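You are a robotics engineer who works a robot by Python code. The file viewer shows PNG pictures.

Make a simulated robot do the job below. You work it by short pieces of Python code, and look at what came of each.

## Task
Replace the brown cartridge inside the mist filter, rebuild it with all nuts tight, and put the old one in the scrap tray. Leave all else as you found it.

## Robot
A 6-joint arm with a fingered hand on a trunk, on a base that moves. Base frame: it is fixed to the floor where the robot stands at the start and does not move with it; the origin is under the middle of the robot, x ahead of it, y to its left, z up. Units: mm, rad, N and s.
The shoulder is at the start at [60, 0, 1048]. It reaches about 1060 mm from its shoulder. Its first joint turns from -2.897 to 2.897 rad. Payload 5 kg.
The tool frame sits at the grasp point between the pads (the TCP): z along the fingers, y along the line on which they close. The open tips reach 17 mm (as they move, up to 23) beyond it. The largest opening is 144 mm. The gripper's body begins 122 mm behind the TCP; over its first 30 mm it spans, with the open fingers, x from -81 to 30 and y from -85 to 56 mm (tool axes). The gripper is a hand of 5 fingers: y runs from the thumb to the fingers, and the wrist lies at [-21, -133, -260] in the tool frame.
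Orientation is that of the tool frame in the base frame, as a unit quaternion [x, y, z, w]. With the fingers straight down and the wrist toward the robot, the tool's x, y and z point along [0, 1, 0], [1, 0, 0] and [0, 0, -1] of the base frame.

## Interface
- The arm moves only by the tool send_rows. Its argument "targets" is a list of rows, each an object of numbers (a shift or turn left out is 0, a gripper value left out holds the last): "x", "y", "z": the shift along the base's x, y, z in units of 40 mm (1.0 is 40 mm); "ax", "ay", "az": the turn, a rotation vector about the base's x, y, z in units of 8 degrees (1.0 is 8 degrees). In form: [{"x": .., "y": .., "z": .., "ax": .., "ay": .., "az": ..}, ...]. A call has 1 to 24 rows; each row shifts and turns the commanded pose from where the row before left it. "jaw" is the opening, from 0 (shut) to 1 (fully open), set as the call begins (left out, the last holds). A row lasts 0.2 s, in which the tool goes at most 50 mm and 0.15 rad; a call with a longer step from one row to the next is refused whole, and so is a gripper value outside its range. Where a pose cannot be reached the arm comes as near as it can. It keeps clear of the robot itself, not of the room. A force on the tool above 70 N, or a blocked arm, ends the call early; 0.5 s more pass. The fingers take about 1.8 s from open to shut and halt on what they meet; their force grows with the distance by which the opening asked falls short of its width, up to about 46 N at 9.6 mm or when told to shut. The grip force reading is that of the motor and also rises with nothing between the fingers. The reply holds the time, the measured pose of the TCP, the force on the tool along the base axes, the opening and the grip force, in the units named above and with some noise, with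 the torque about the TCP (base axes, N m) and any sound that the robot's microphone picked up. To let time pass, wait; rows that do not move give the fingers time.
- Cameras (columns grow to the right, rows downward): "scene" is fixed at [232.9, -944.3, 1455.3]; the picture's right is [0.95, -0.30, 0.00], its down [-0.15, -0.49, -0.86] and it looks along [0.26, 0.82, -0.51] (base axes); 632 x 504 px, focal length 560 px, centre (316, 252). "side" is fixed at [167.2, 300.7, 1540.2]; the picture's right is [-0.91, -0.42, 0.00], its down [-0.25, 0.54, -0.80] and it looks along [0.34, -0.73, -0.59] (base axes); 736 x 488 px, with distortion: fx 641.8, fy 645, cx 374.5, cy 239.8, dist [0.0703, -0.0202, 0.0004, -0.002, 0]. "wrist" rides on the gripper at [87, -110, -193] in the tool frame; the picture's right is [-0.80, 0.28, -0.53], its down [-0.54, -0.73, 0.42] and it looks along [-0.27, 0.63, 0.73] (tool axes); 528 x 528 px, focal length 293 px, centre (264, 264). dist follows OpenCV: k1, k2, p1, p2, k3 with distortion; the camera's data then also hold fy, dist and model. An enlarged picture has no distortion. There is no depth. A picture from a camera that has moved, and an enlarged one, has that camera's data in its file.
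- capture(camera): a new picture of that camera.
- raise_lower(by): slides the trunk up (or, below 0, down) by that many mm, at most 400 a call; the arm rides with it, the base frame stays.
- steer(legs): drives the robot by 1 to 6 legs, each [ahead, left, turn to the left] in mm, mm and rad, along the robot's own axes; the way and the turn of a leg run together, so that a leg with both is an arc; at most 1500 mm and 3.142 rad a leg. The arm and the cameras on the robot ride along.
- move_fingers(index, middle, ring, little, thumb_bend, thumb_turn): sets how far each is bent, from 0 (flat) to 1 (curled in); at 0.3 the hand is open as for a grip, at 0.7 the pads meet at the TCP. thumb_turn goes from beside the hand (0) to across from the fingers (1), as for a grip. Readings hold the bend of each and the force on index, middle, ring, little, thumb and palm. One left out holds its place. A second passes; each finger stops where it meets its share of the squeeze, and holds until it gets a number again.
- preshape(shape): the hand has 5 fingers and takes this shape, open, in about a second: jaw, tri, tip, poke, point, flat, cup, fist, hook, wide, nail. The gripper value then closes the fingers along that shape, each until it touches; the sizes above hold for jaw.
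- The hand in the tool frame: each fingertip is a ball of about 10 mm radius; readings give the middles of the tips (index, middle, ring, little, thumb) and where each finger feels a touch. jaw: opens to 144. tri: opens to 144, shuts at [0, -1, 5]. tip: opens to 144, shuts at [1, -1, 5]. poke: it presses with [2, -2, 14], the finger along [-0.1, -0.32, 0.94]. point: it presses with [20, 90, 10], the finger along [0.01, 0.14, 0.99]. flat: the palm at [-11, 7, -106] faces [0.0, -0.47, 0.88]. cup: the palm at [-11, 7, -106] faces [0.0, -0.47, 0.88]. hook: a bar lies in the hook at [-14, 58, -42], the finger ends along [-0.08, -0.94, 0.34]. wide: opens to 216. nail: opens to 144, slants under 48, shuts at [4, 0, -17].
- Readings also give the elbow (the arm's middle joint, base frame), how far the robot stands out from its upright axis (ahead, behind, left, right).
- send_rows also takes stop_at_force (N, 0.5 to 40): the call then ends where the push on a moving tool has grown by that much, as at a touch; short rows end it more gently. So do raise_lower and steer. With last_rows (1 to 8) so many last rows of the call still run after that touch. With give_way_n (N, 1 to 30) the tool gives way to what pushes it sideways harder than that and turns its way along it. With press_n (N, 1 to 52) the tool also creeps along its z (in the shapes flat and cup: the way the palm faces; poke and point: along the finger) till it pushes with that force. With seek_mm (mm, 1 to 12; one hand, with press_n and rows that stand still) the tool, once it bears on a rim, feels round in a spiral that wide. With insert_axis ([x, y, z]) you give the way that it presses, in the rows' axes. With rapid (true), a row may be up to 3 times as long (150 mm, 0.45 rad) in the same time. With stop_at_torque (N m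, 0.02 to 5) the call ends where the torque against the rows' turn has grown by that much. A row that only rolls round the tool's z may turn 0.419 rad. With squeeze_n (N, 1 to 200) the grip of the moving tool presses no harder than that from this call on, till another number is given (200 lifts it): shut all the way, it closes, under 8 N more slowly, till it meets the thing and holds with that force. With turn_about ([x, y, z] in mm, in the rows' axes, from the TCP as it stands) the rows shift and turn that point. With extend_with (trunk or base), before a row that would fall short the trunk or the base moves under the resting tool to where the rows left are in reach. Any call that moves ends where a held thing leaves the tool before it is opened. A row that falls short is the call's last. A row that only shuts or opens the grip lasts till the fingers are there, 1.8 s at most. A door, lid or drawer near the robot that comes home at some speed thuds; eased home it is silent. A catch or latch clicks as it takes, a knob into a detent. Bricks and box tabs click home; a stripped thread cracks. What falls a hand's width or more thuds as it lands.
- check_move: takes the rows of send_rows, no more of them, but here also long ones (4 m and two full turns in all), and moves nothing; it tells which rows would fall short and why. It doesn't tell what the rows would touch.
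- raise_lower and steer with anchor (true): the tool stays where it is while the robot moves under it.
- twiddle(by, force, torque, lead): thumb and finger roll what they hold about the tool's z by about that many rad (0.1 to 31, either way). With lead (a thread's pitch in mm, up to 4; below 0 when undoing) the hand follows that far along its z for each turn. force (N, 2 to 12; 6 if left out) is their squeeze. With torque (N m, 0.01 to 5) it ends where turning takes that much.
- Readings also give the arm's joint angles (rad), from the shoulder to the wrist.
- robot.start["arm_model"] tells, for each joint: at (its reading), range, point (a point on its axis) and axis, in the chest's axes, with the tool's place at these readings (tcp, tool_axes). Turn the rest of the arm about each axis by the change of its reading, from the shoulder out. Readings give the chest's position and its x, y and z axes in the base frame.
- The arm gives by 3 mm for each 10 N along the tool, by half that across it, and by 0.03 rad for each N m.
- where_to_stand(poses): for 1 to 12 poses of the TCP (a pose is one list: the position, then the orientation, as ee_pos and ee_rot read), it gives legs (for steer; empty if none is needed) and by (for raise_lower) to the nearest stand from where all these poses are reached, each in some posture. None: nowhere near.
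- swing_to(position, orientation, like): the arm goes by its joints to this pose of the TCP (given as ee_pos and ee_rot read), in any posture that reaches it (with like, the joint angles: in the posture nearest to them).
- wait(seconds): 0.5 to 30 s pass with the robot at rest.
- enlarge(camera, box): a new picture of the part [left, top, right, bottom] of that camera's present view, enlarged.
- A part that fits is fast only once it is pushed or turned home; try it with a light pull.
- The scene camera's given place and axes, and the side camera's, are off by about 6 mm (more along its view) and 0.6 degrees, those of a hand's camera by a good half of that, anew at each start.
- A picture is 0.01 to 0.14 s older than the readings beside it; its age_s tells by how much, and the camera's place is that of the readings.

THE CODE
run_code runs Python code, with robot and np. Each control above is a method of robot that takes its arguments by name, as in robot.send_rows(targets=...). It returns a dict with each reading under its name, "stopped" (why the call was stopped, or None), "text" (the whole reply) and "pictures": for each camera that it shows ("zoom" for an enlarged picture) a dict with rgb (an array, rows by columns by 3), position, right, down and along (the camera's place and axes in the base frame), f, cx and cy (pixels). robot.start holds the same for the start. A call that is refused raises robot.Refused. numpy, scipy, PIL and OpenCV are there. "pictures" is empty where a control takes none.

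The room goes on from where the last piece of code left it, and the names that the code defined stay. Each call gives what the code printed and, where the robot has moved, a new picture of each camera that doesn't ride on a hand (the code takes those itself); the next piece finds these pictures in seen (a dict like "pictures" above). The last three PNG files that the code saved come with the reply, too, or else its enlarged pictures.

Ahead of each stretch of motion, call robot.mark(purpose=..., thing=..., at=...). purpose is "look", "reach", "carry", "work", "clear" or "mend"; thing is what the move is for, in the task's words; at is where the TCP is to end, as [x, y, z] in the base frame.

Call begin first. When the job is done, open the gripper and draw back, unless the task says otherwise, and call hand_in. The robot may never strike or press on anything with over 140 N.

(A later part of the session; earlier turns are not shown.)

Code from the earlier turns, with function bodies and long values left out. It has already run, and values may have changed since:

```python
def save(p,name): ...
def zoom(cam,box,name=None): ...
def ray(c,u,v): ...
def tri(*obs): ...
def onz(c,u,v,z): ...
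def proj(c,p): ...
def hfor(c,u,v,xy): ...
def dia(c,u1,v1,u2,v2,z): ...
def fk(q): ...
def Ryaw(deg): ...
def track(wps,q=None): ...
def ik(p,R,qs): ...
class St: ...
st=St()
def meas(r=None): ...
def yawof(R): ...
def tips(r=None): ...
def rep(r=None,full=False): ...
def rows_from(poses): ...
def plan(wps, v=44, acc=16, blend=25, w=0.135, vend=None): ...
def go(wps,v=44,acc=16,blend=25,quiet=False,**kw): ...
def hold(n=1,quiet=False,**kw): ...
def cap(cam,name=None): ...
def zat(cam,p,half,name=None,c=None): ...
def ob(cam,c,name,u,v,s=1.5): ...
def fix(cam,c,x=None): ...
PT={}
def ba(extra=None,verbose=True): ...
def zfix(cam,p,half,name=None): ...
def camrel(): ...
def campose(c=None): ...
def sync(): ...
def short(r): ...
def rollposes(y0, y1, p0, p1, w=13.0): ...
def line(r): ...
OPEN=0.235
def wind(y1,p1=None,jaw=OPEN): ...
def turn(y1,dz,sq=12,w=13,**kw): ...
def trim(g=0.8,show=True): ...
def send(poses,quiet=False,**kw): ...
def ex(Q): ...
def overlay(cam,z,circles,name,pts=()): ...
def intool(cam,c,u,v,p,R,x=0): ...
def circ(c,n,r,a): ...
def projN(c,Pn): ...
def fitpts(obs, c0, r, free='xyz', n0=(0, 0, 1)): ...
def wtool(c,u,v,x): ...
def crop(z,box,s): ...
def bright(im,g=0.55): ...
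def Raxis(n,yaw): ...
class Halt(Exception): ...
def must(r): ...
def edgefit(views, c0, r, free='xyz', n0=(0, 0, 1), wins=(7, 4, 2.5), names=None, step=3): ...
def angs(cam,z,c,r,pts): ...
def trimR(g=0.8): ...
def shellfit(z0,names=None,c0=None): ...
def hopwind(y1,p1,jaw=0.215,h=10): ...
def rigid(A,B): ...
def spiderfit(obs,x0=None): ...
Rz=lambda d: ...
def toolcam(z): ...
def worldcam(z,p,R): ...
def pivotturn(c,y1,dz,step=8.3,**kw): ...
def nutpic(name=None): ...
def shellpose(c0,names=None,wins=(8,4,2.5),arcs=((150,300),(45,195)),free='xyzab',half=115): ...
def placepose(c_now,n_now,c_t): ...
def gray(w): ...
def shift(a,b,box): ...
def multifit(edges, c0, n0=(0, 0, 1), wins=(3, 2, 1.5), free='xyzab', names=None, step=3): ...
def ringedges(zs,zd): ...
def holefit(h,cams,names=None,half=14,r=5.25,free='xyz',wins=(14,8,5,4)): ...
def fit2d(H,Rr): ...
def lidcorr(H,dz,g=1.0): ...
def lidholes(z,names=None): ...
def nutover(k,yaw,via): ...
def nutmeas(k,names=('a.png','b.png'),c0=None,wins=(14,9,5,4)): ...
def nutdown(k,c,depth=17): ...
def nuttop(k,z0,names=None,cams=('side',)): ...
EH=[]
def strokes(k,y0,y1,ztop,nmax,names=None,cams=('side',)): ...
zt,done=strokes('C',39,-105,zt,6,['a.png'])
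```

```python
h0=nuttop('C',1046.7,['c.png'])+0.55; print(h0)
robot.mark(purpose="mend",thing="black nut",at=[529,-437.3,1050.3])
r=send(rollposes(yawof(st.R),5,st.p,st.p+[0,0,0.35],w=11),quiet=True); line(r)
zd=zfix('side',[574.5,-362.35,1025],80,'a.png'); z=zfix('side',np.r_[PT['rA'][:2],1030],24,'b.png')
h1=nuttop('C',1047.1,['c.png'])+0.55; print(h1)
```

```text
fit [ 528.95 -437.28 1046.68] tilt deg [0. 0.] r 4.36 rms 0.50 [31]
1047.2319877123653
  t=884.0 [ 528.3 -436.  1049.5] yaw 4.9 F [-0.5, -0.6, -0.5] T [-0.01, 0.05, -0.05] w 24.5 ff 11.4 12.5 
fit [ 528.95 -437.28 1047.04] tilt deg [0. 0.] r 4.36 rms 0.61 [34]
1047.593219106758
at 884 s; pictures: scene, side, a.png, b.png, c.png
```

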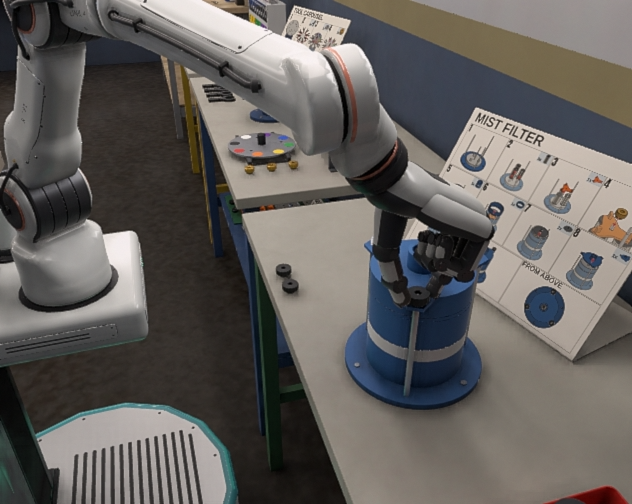

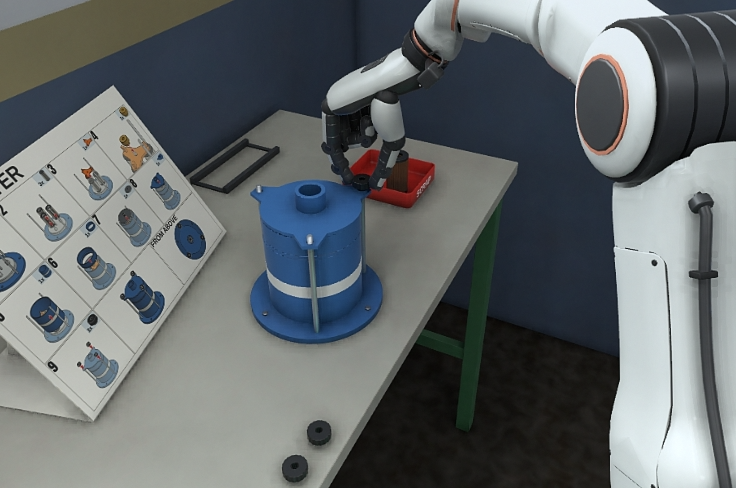

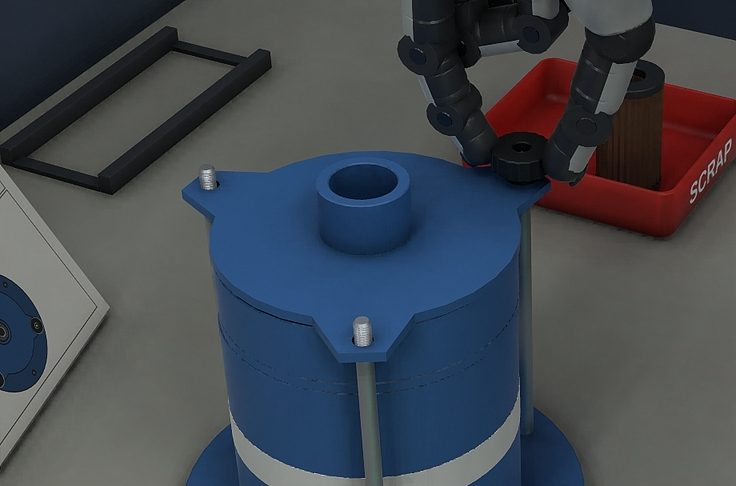

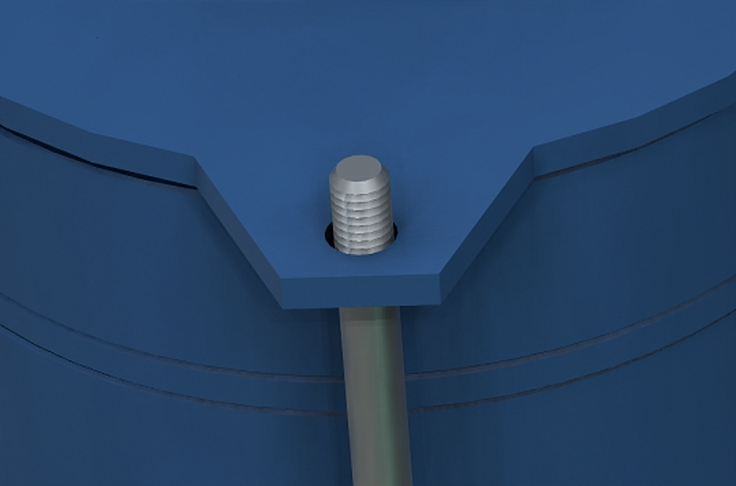

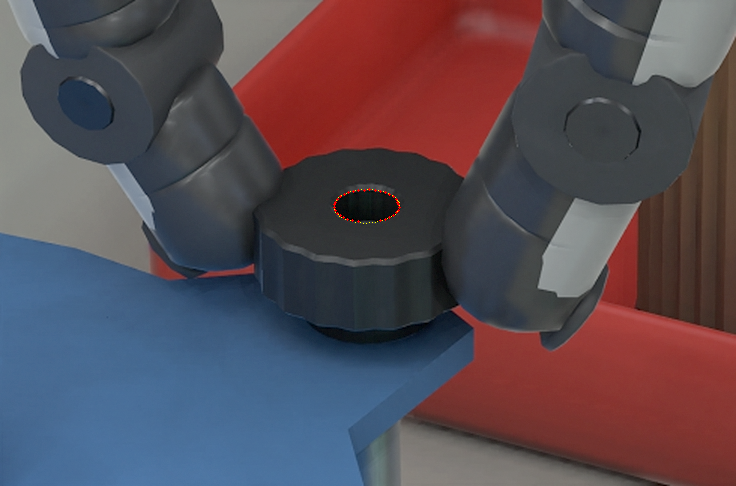

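```python
r=send(rollposes(yawof(st.R),36,st.p,st.p+[0,0,0.1],w=11),quiet=True); line(r)
z=zfix('side',np.r_[PT['rA'][:2],1030],24,'a.png'); z=zfix('side',[618,-305,1027],24,'b.png')
h1=nuttop('C',1047.15)+0.55; print(h1)
cn=edgefit([('side',zfix('side',[574.6,-362.2,1057.7],35),[(0,360)])],[574.94,-362.81,1057.7],22,'xz',wins=(6,4,3),step=6)[0]
```

```text
t=885.4 [ 528.5 -436.  1049.6] yaw 36.1 F [-0.9, -0.8, 0.4] T [-0.03, 0.01, -0.08] w 24.5 ff 11.4 12.7 
fit [ 528.95 -437.28 1047.14] tilt deg [0. 0.] r 4.36 rms 0.44 [34]
1047.693197571418
fit [ 574.19 -362.81 1057.16] tilt deg [0. 0.] r 22.00 rms 0.33 [50]
at 885 s; pictures: scene, side, a.png, b.png
```

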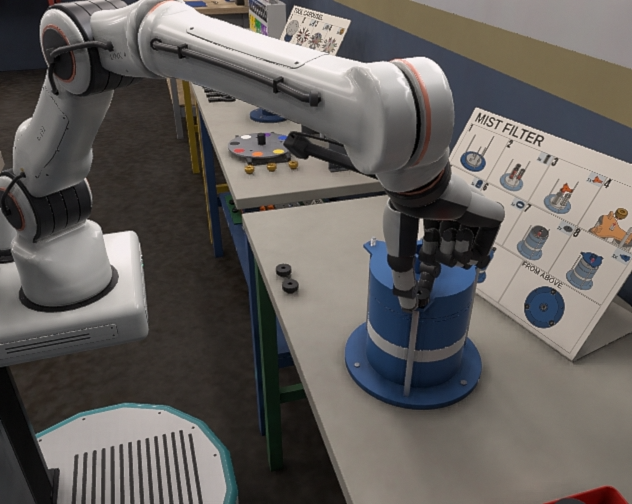

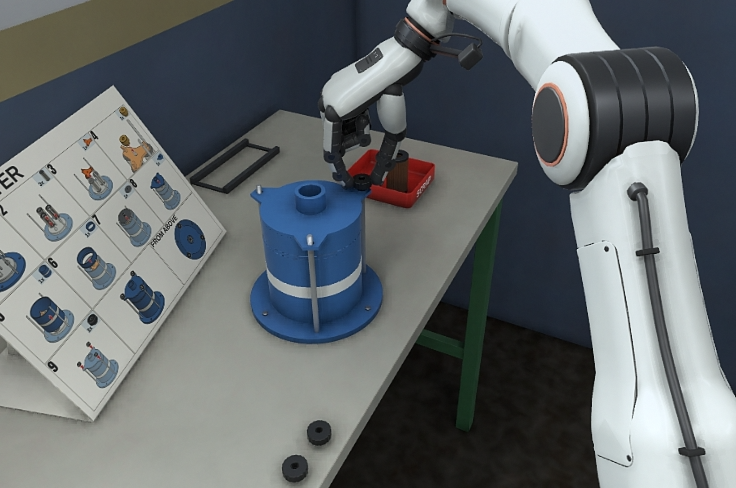

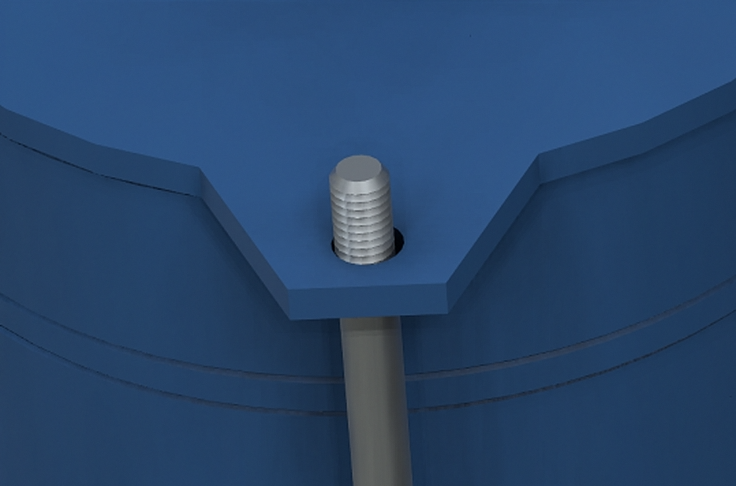

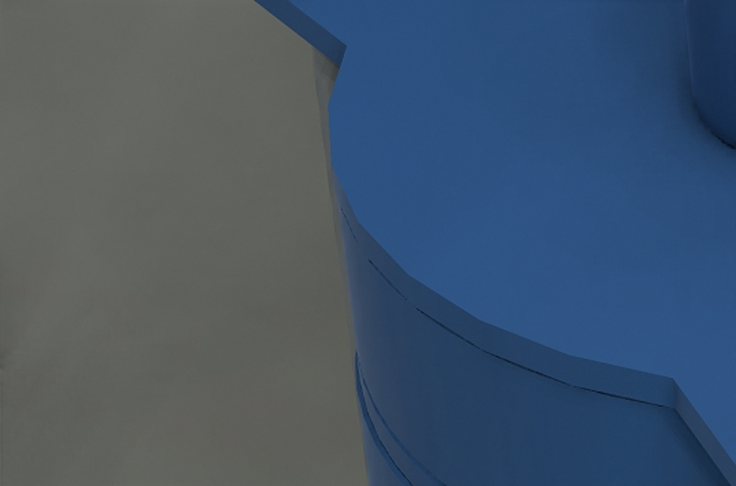

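```python
def fetch(k,kfrom,via):
    robot.mark(purpose="clear",thing="black nut",at=[*PT['r'+kfrom][:2],1092])
    N=np.r_[PT['n'+k][:2],878.6]; p0=st.p.copy()
    r=must(hold(1,quiet=True,jaw=0.3)); line(r)
    robot.mark(purpose="reach",thing="black nut",at=N.tolist())
    r=must(go([([p0[0],p0[1],1092],None)]+via+[([N[0],N[1],985],30),([N[0],N[1],897],30)],blend=[20]+[40]*len(via)+[30]))
    trim(0.8); trimR(0.6)
    r=must(go([(N,30)],v=8,acc=4)); 
    r=must(hold(2,quiet=True,jaw=0,squeeze_n=13)); short(r); print(r['fingertips'])
    z=zfix('scene',PT['n'+k],30,'a.png'); z=zfix('side',PT['n'+k],30,'b.png')
fetch('A','C',[([455,-215,1092],30)])
```

```text
t=886.9 [ 528.4 -436.  1049.4] yaw 35.8 F [1.1, 0.1, -0.1] T [0.02, 0.01, -0.03] w 43.4 ff 0.1 0.0 
t=890.2 pos [ 443.  -129.4  895.9] cmd [ 443.71 -129.92  897.  ] yaw 29.7 tilt [-0.2   0.12] F [-0.7, 0.0, -0.4] T [0.02, -0.03, 0.0] w 43.5 ff [0.1, 0.0, 0.0, 0.0, 0.0, 0.0]  
trim [-0.77  0.83 -0.72]
trimR [ 0.11  0.16 -0.21]
t=891.9 pos [ 443.3 -130.3  878.3] cmd [ 443.71 -129.92  878.6 ] yaw 29.7 tilt [-0.2   0.12] F [0.3, -0.3, -0.4] T [0.0, 0.01, -0.01] w 43.5 ff [0.0, 0.0, 0.0, 0.1, 0.0, 0.1]  
clock: 893.4; ee_pos: [443.7, -130.4, 877.9]; wrist_force: [0.4, -0.9, 0.0]; mean force: [0.05, -0.07, 0.29]; torque: [0.01, 0.0, -0.01]; width: 26.3; finger forces: [12.3, 0.1, 0.0, 0.1, 12.4, 0.0]; touch: [[-0.4, 13.5, 5.4], -, -, -, [1.2, -15.2, 3.4]]; joints allow a turn about the tool's z of: [0.524, -1.222] | yaw 29.7 tilt [-0.2   0.12] | stopped None
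[[0.4, 21.2, 4.7], [-12.1, -4.6, -74.7], [-35.3, -10.0, -83.6], [-51.0, -9.9, -93.3], [-0.2, -23.5, 4.5]]
at 893 s; pictures: scene, side, a.png, b.png
```

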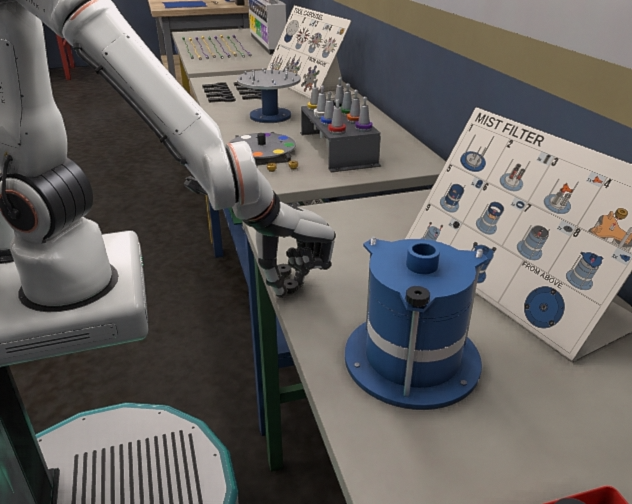

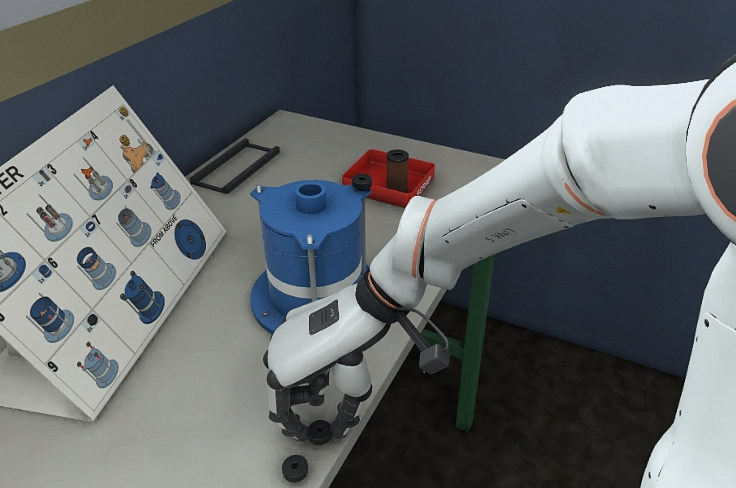

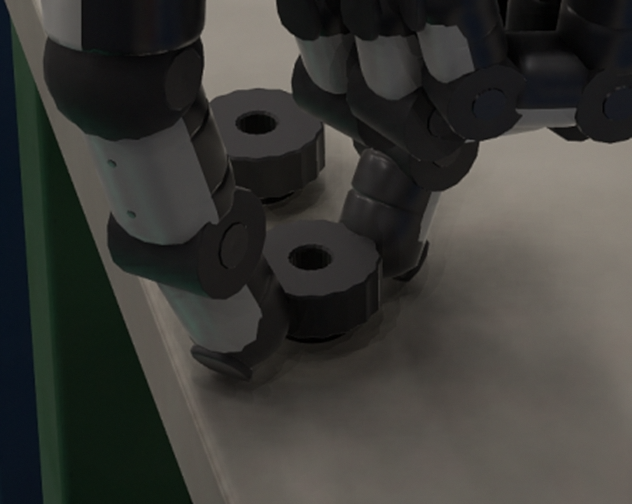

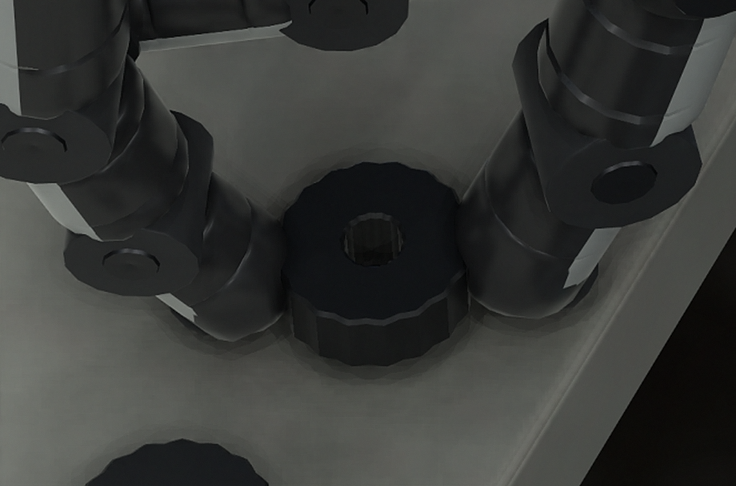

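```python
nutover('A',44,[([478,-195,1090],38)])
c=nutmeas('A',c0=meas()[0]+0.3*st.R[:,0]-1.0*st.R[:,1]+[0,0,-1.2])
```

```text
t=896.4 pos [ 536.  -287.  1067.9] cmd [ 533.65 -284.51 1067.  ] yaw 44.1 tilt [-0.17  0.19] F [0.1, 0.2, -0.2] T [0.0, -0.01, -0.02] w 24.7 ff [11.1, 0.0, 0.1, 0.0, 11.1, 0.0]  
clock: 896.4; ee_pos: [536.0, -287.0, 1067.9]; wrist_force: [0.1, 0.2, -0.2]; torque: [0.0, -0.01, -0.02]; width: 24.7; finger forces: [11.1, 0.0, 0.1, 0.0, 11.1, 0.0]; touch: [[0.2, 14.3, 5.9], -, -, -, [1.0, -14.0, 3.2]]; joints allow a turn about the tool's z of: [3.665, -0.698] | yaw 44.1 tilt [-0.17  0.19] | stopped None
fit [ 533.84 -285.77 1065.62] tilt deg [0. 0.] r 4.36 rms 0.57 [17, 37]
nut - rod [ 1.47 -0.43 22.58]  nut - tcp [-2.16  1.23 -2.28]
at 896 s; pictures: scene, side, a.png, b.png
```

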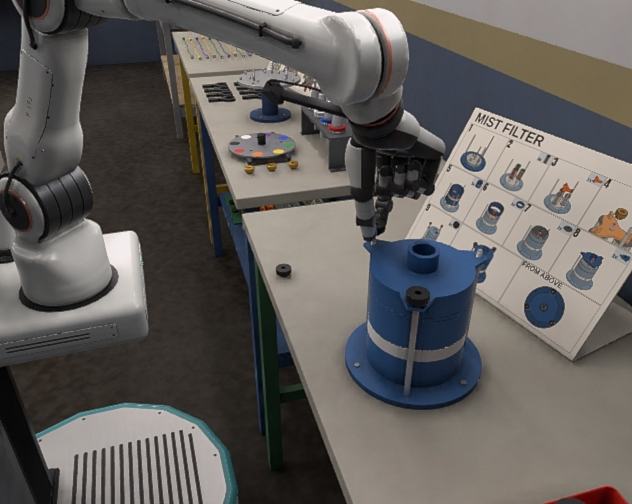

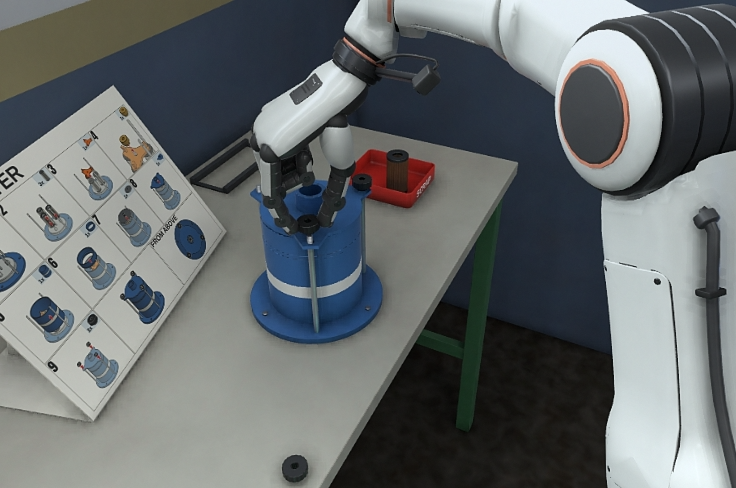

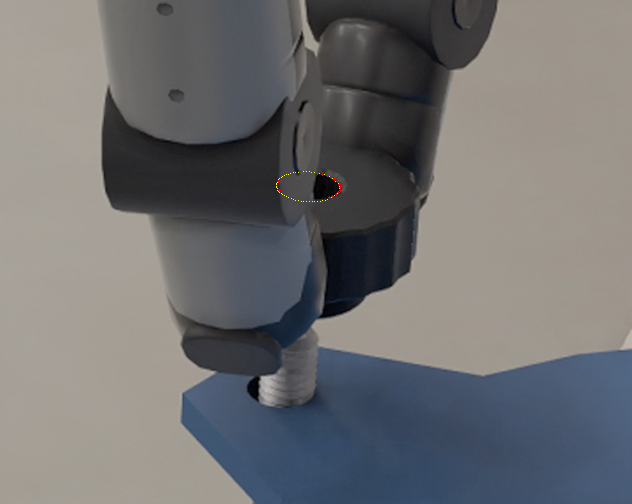

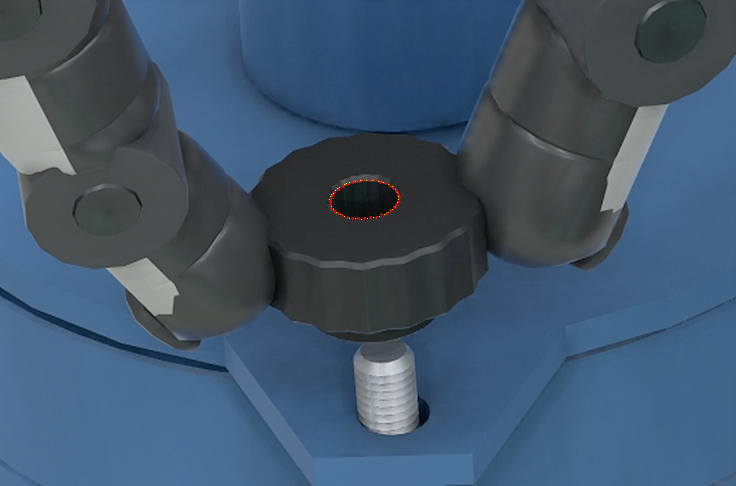

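```python
zd=zfix('side',c-[0,0,9],18); zs=zfix('scene',c-[0,0,9],18)
def nutedges(zs,zd,azs,azd):
    return [('side',zd,-0.0,4.36,[(0,360)]),('scene',zs,0,4.36,[(azs+60,azs+130)]),
            ('side',zd,0.0,14.5,[(azd+140,azd+220)]),('side',zd,-10.0,14.5,[(azd-50,azd+55)]),('scene',zs,-10.0,14.5,[(azs+15,azs+70)]),
            ('side',zd,-15.4,8.8,[(azd-40,azd+40)]),('scene',zs,-15.4,8.8,[(azs+15,azs+50)])]
cc,nn=multifit(nutedges(zs,zd,245,122),c,wins=(10,7,5,4),step=5,names=['a.png','b.png'])
print(cc-15.4*nn-PT['rA'])
w=zfix('side',np.r_[PT['rA'][:2],1030],24,'c.png')
```

```text
multi [ 533.89 -285.96 1065.36] tilt [-0.91  1.43] med 1.08 [72, 15, 14, 22, 12, 14, 8]
[ 1.77 -1.01  6.92]
at 896 s; pictures: a.png, b.png, c.png
```

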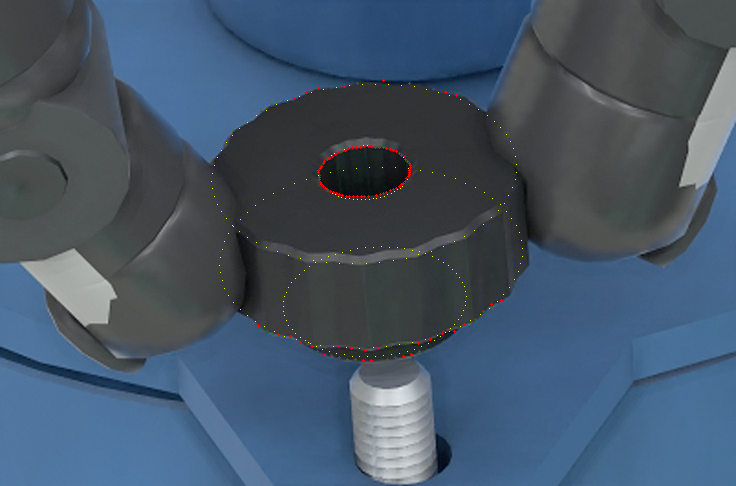

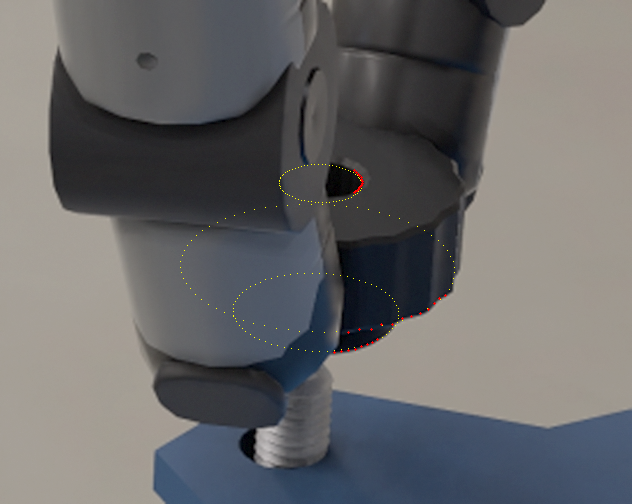

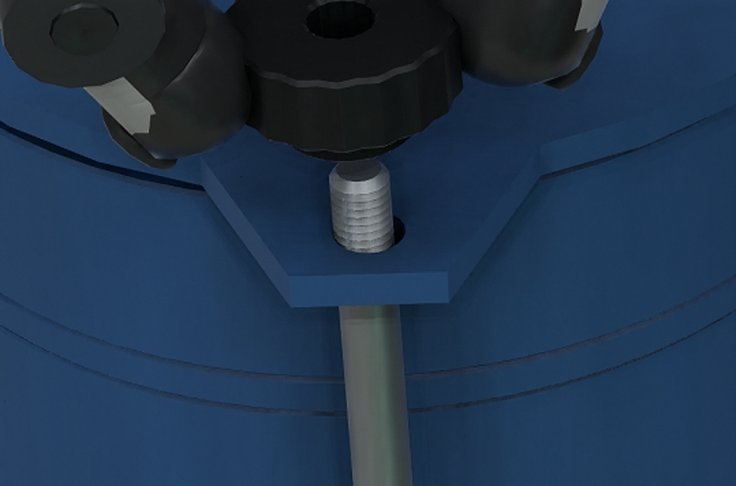

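```python
h1=nuttop('C',1047.15,['a.png'])+0.55; print(h1)
zs=zfix('scene',[574.5,-362.35,1025],70,'b.png'); z=zfix('scene',np.r_[PT['rC'][:2],1035],24,'c.png')
```

```text
fit [ 528.95 -437.28 1047.13] tilt deg [0. 0.] r 4.36 rms 0.59 [31]
1047.6832512896272
at 896 s; pictures: a.png, b.png, c.png
```

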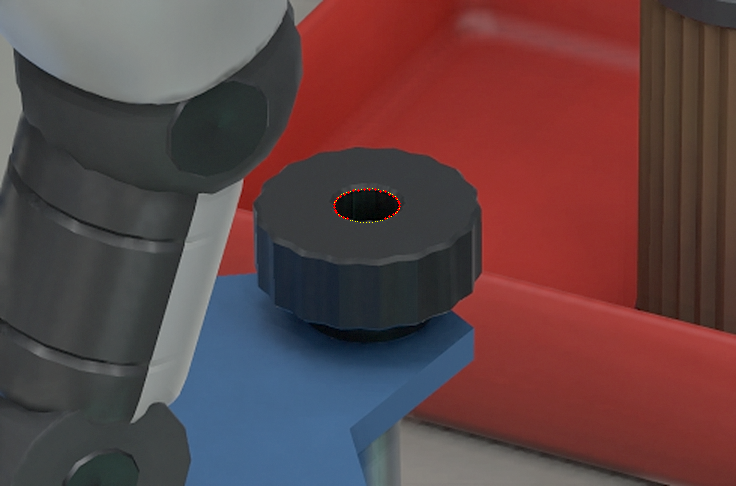

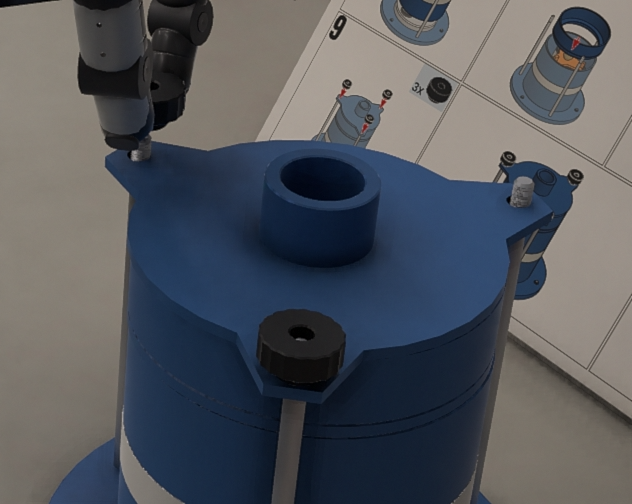

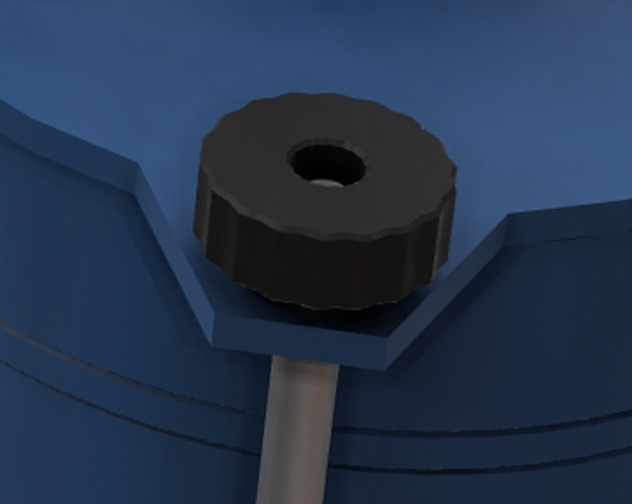

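```python
r=nutdown('A',c+[0.2,-0.3,0])
c=nutmeas('A',c0=np.r_[PT['rA'][:2],meas()[0][2]-2.2],wins=(9,5,4))
```

```text
t=898.6 pos [ 532.8 -285.7 1051.5] cmd [ 531.98 -283.78 1051.47] yaw 43.9 tilt [-0.11  0.04] F [1.4, 0.8, -1.2] T [0.01, -0.02, -0.01] w 24.3 ff [11.7, 0.0, 0.0, 0.0, 10.5, 0.0] STOP: stopped in row 8: the force on the tool changed by as much as was asked; the commanded pose now lies on the row's line, as far along as the tool got
clock: 898.6; ee_pos: [532.8, -285.7, 1051.5]; wrist_force: [1.4, 0.8, -1.2]; torque: [0.01, -0.02, -0.01]; width: 24.3; finger forces: [11.7, 0.0, 0.0, 0.0, 10.5, 0.0]; touch: [[0.3, 13.7, 5.7], -, -, -, [1.4, -14.5, 4.2]]; joints allow a turn about the tool's z of: [3.84, -0.698]; stopped in row 8: the force on the tool changed by as much as was asked; the commanded pose now lies on the row's line, as far along as the tool got | yaw 43.9 tilt [-0.11  0.04] | stopped stopped in row 8: the force on the tool changed by as much as was asked; the commanded pose now lies on the row's line, as far along as the tool got
fit [ 532.56 -285.28 1051.01] tilt deg [0. 0.] r 4.36 rms 0.46 [17, 36]
nut - rod [0.19 0.06 7.96]  nut - tcp [-0.24  0.42 -0.49]
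at 899 s; pictures: scene, side, a.png, b.png
```

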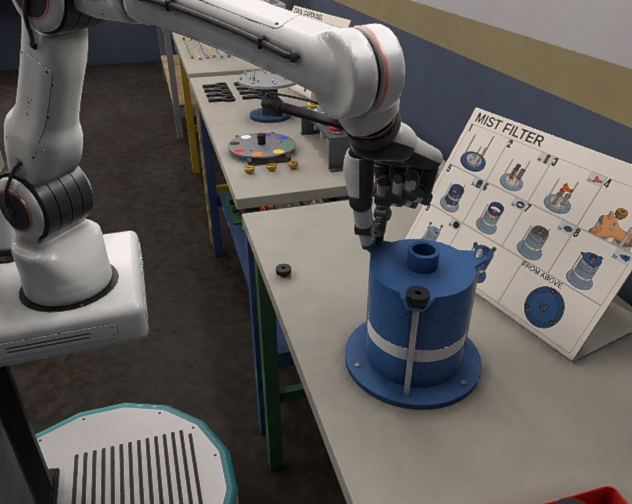

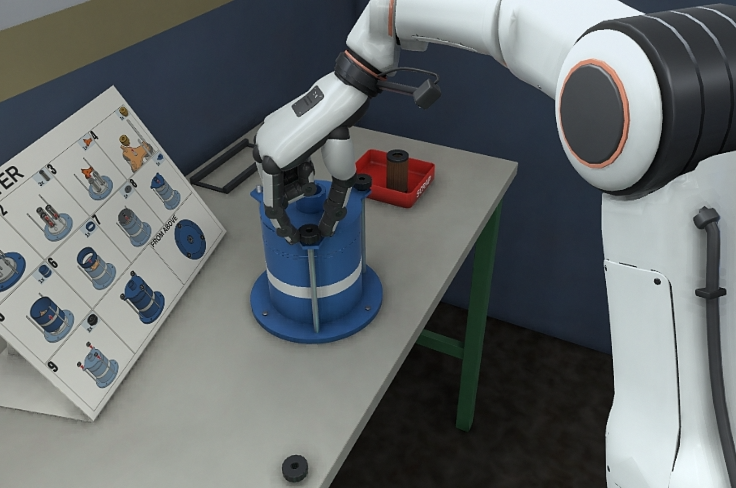

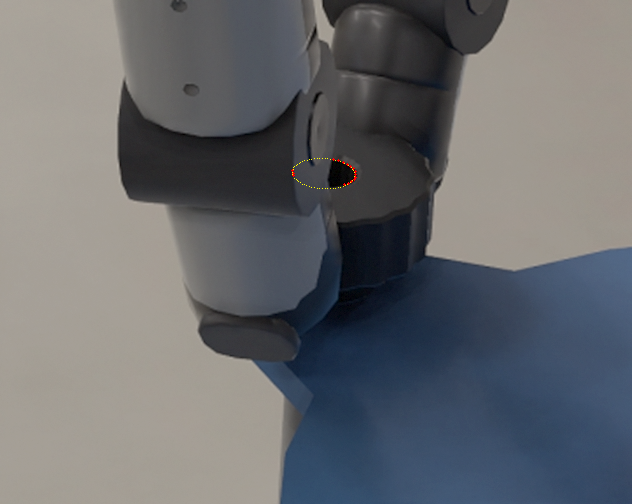

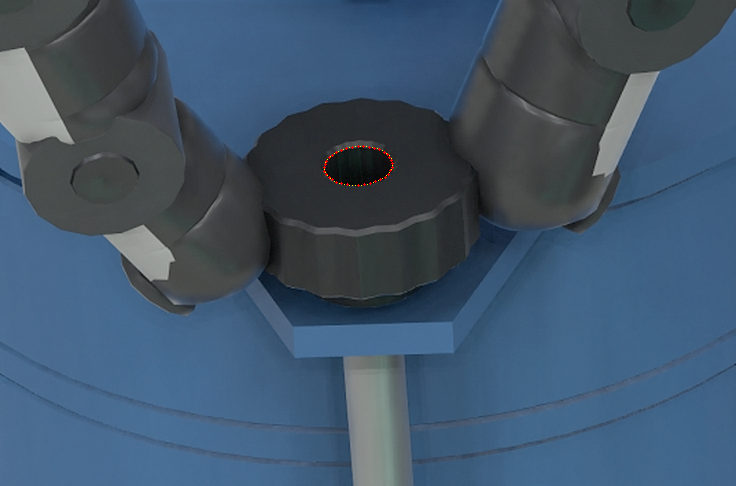

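```python
robot.mark(purpose="work",thing="black nut",at=[532.5,-285.3,1050])
cax=st.p+(c-meas()[0]); EH.clear()
r=pivotturn(cax,-100,-0.7,stop_at_torque=0.15)
zt,done=strokes('A',44,-100,1051.2,6,['a.png']) if not r['stopped'] else (None,True)
print(zt,done); z=zfix('side',np.r_[PT['rA'][:2],1030],24,'b.png'); z=zfix('side',np.r_[PT['rB'][:2],1030],24,'c.png')
```

```text
t=902.9 [ 532.3 -285.1 1051.1] yaw -100.0 F [1.1, -0.3, 1.6] T [-0.04, 0.02, 0.0] w 24.0 ff 12.5 11.6 
  t=907.7 [ 532.  -286.2 1052.7] yaw 44.0 F [-0.4, 0.4, -0.5] T [-0.02, -0.01, 0.0] w 35.4 ff 0.1 0.0 
fit [ 532.56 -285.34 1050.44] tilt deg [0. 0.] r 4.36 rms 0.45 [37]
   top 1050.99 pose err [-0.56 -0.86 -0.1 ]
  t=912.1 [ 531.9 -284.1 1053.4] yaw -100.0 F [-2.7, 1.4, 0.5] T [0.04, 0.0, -0.01] w 25.0 ff 11.5 13.1 
  t=917.2 [ 533.5 -286.7 1053. ] yaw 43.9 F [-0.1, 0.0, 0.1] T [0.01, 0.01, 0.02] w 36.3 ff 0.0 0.0 
fit [ 532.56 -285.34 1049.92] tilt deg [0. 0.] r 4.36 rms 0.47 [36]
   top 1050.47 pose err [ 0.94 -1.36  0.91]
  t=921.2 [ 532.8 -286.3 1052.5] yaw -100.1 F [-2.2, 0.6, 0.7] T [-0.02, 0.0, 0.01] w 23.7 ff 12.8 13.2 
  t=925.5 [ 532.3 -285.8 1052.1] yaw 44.0 F [0.3, -0.1, -1.1] T [0.02, 0.03, 0.02] w 36.6 ff 0.1 0.1 
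fit [ 532.56 -285.34 1049.44] tilt deg [0. 0.] r 4.36 rms 0.49 [36]
   top 1049.99 pose err [-0.26 -0.46  0.53]
  t=929.4 [ 532.  -283.8 1052.1] yaw -100.3 F [1.0, 1.6, -0.3] T [0.02, 0.01, 0.05] w 25.6 ff 10.9 12.6 
  t=933.9 [ 532.  -285.2 1051.8] yaw 43.9 F [0.0, -0.2, 0.5] T [0.01, 0.01, -0.02] w 35.6 ff 0.1 0.0 
fit [ 532.56 -285.34 1048.95] tilt deg [0. 0.] r 4.36 rms 0.49 [37]
   top 1049.50 pose err [-0.56  0.14  0.71]
  t=938.0 [ 533.5 -285.2 1051.6] yaw -99.9 F [0.7, 1.4, -0.5] T [0.01, -0.04, 0.03] w 23.2 ff 12.5 13.3 
  t=942.5 [ 531.6 -285.8 1051.3] yaw 44.1 F [0.0, -0.3, 0.1] T [0.01, -0.01, 0.0] w 35.0 ff 0.0 0.1 
fit [ 532.56 -285.34 1048.44] tilt deg [0. 0.] r 4.36 rms 0.42 [37]
   top 1048.99 pose err [-0.96 -0.46  0.7 ]
  t=946.6 [ 530.8 -285.1 1050.9] yaw -100.2 F [0.2, -2.9, 0.5] T [-0.04, 0.0, 0.04] w 22.6 ff 13.8 11.1 
  t=950.9 [ 533.  -285.6 1050.2] yaw 43.9 F [-0.3, -1.0, 0.5] T [0.0, -0.01, 0.02] w 37.9 ff 0.0 0.0 
fit [ 532.56 -285.34 1047.94] tilt deg [0. 0.] r 4.36 rms 0.50 [36]
   top 1048.49 pose err [ 0.44 -0.26  0.11]
  t=955.1 [ 533.2 -284.6 1051. ] yaw -100.3 F [0.5, -0.4, 0.4] T [-0.02, 0.01, 0.04] w 24.0 ff 13.8 13.1 
1047.9946467051884 False
at 955 s; pictures: scene, side, a.png, b.png, c.png
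```

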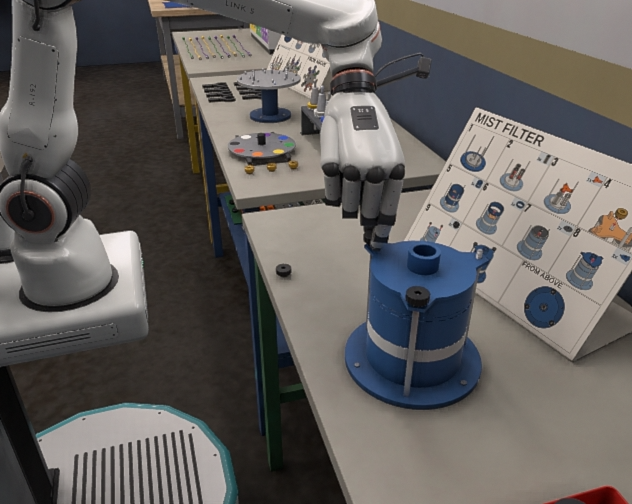

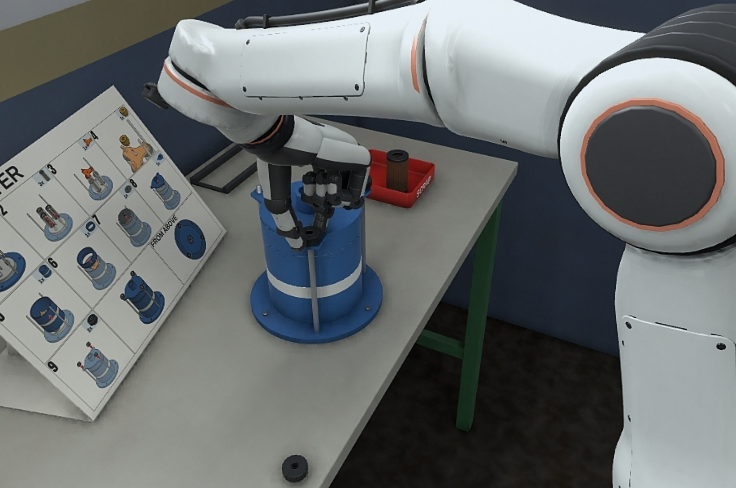

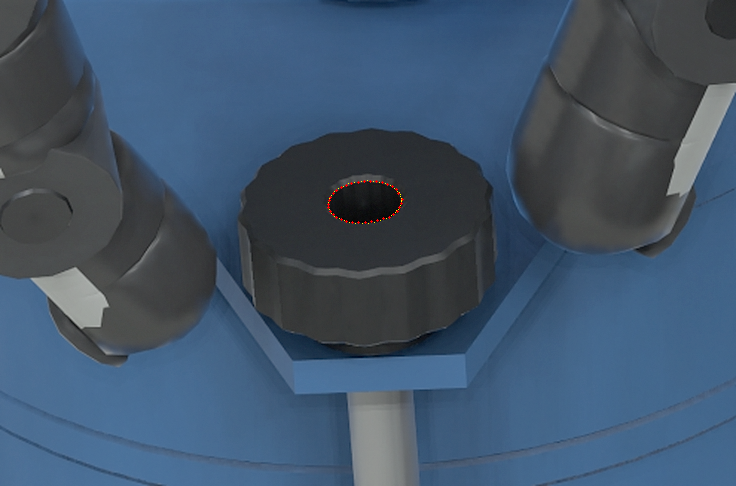

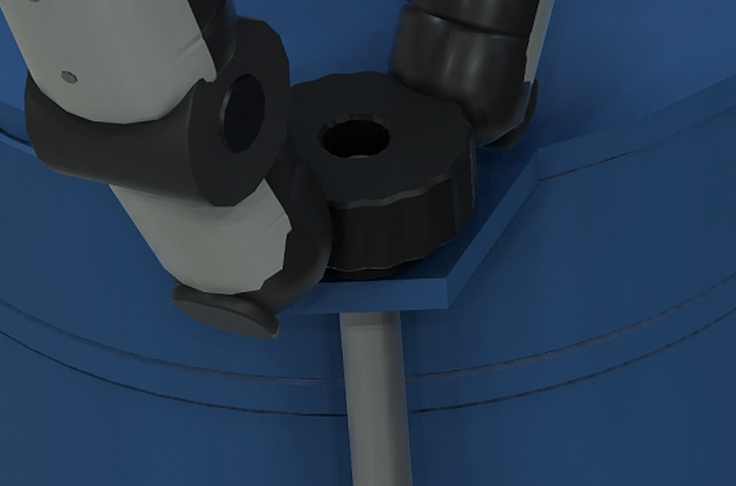

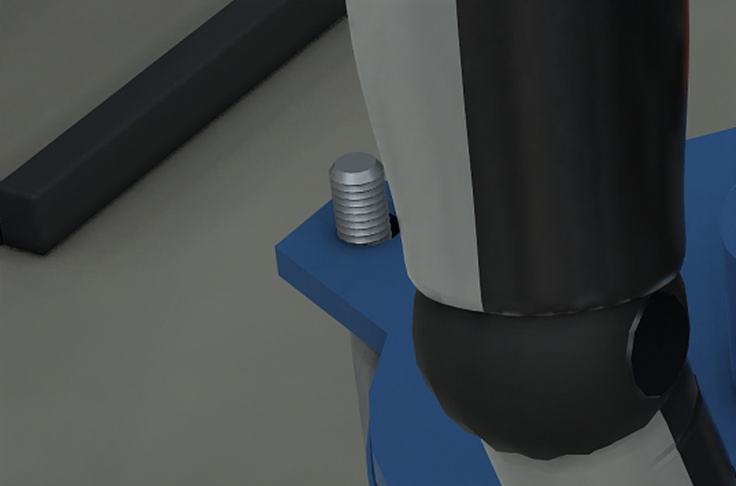

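```python
must(wind(44,np.r_[PT['rA'][:2]+[0.2,0],1049.8],jaw=0.25))
print(nuttop('A',1047.45)+0.55)
zA=zfix('side',np.r_[PT['rA'][:2],1030],24,'a.png'); zB=zfix('scene',np.r_[PT['rB'][:2],1030],24,'b.png'); zC=zfix('scene',np.r_[PT['rC'][:2],1035],24,'c.png')
cn=edgefit([('scene',zfix('scene',[574.6,-362.2,1057.7],35),[(0,360)]),('side',zfix('side',[574.6,-362.2,1057.7],35),[(60,170)])],[574.6,-362.6,1057.7],22,'xyz',wins=(8,4,3),step=6)[0]
```

```text
t=959.2 [ 532.6 -286.4 1050.6] yaw 43.9 F [-0.2, 0.2, 0.2] T [0.0, 0.0, 0.0] w 35.1 ff 0.1 0.1 
fit [ 532.56 -285.34 1047.42] tilt deg [0. 0.] r 4.36 rms 0.41 [31]
1047.9689770452906
fit [ 574.75 -363.29 1057.36] tilt deg [0. 0.] r 22.00 rms 0.67 [52, 10]
at 959 s; pictures: scene, side, a.png, b.png, c.png
```

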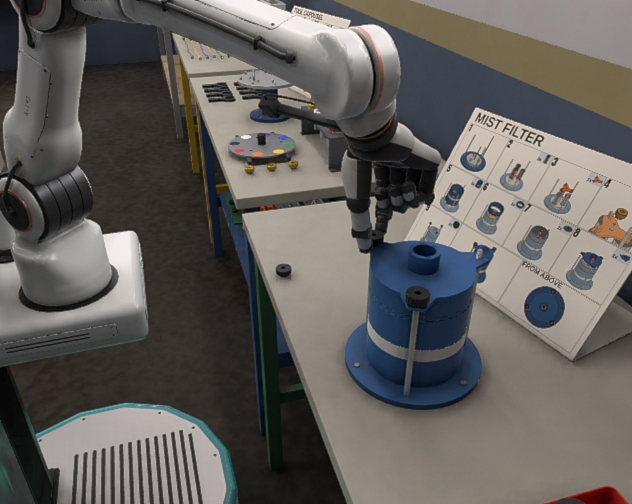

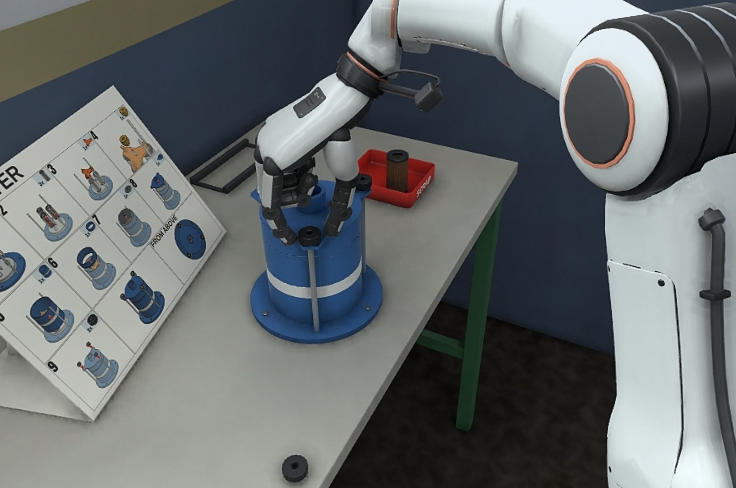

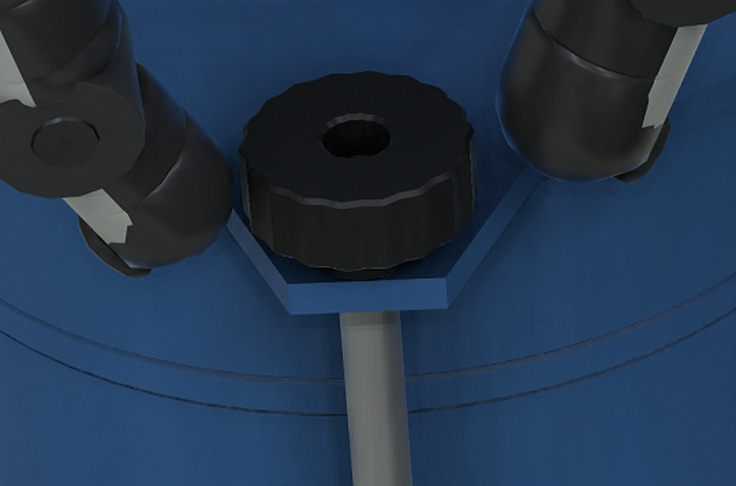

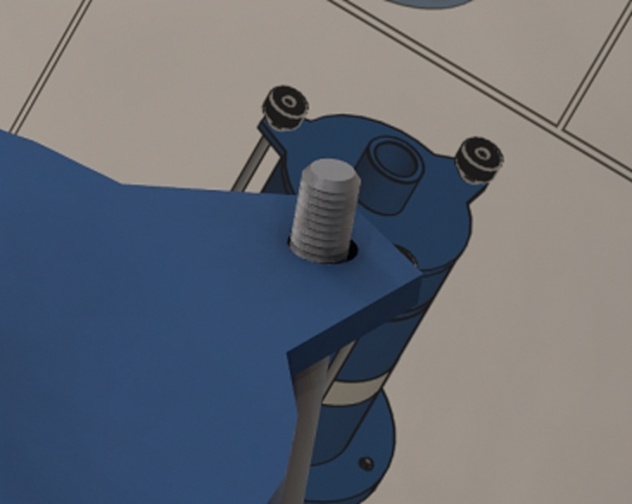

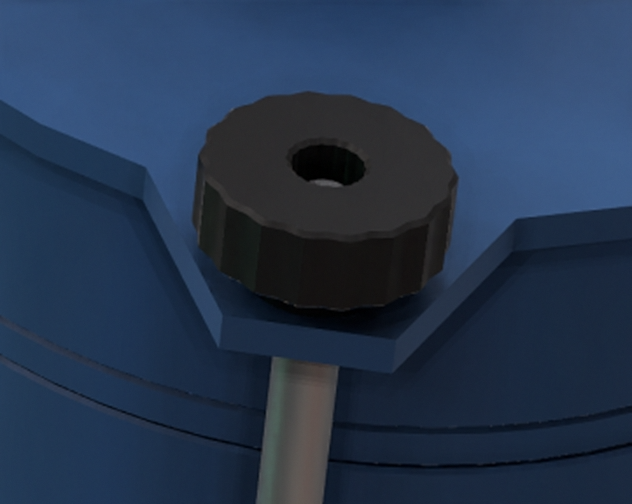

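```python
r=turn(-100,0,sq=30,w=6,stop_at_torque=0.3); short(r)
print(nuttop('A',1047.0,['c.png'])+0.55)
zB=zfix('scene',np.r_[PT['rB'][:2],1030],24,'a.png'); zC=zfix('scene',np.r_[PT['rC'][:2],1035],24,'b.png')
```

```text
t=965.7 [ 532.6 -284.7 1050.3] yaw -99.9 F [2.4, -1.3, 0.3] T [-0.07, -0.04, 0.14] w 21.8 ff 30.1 28.8 
clock: 965.7; ee_pos: [532.6, -284.7, 1050.3]; wrist_force: [2.4, -1.3, 0.3]; torque: [-0.07, -0.04, 0.14]; width: 21.8; finger forces: [30.1, 0.0, 0.1, 0.1, 28.8, 0.0]; touch: [[0.0, 13.9, 6.2], -, -, -, [-0.2, -14.4, 3.9]]; joints allow a turn about the tool's z of: [1.222, -3.142] | yaw -99.9 tilt [ 0.2  -0.36] | stopped None
fit [ 532.56 -285.34 1046.94] tilt deg [0. 0.] r 4.36 rms 0.47 [34]
1047.492496484298
at 966 s; pictures: scene, side, c.png, a.png, b.png
```

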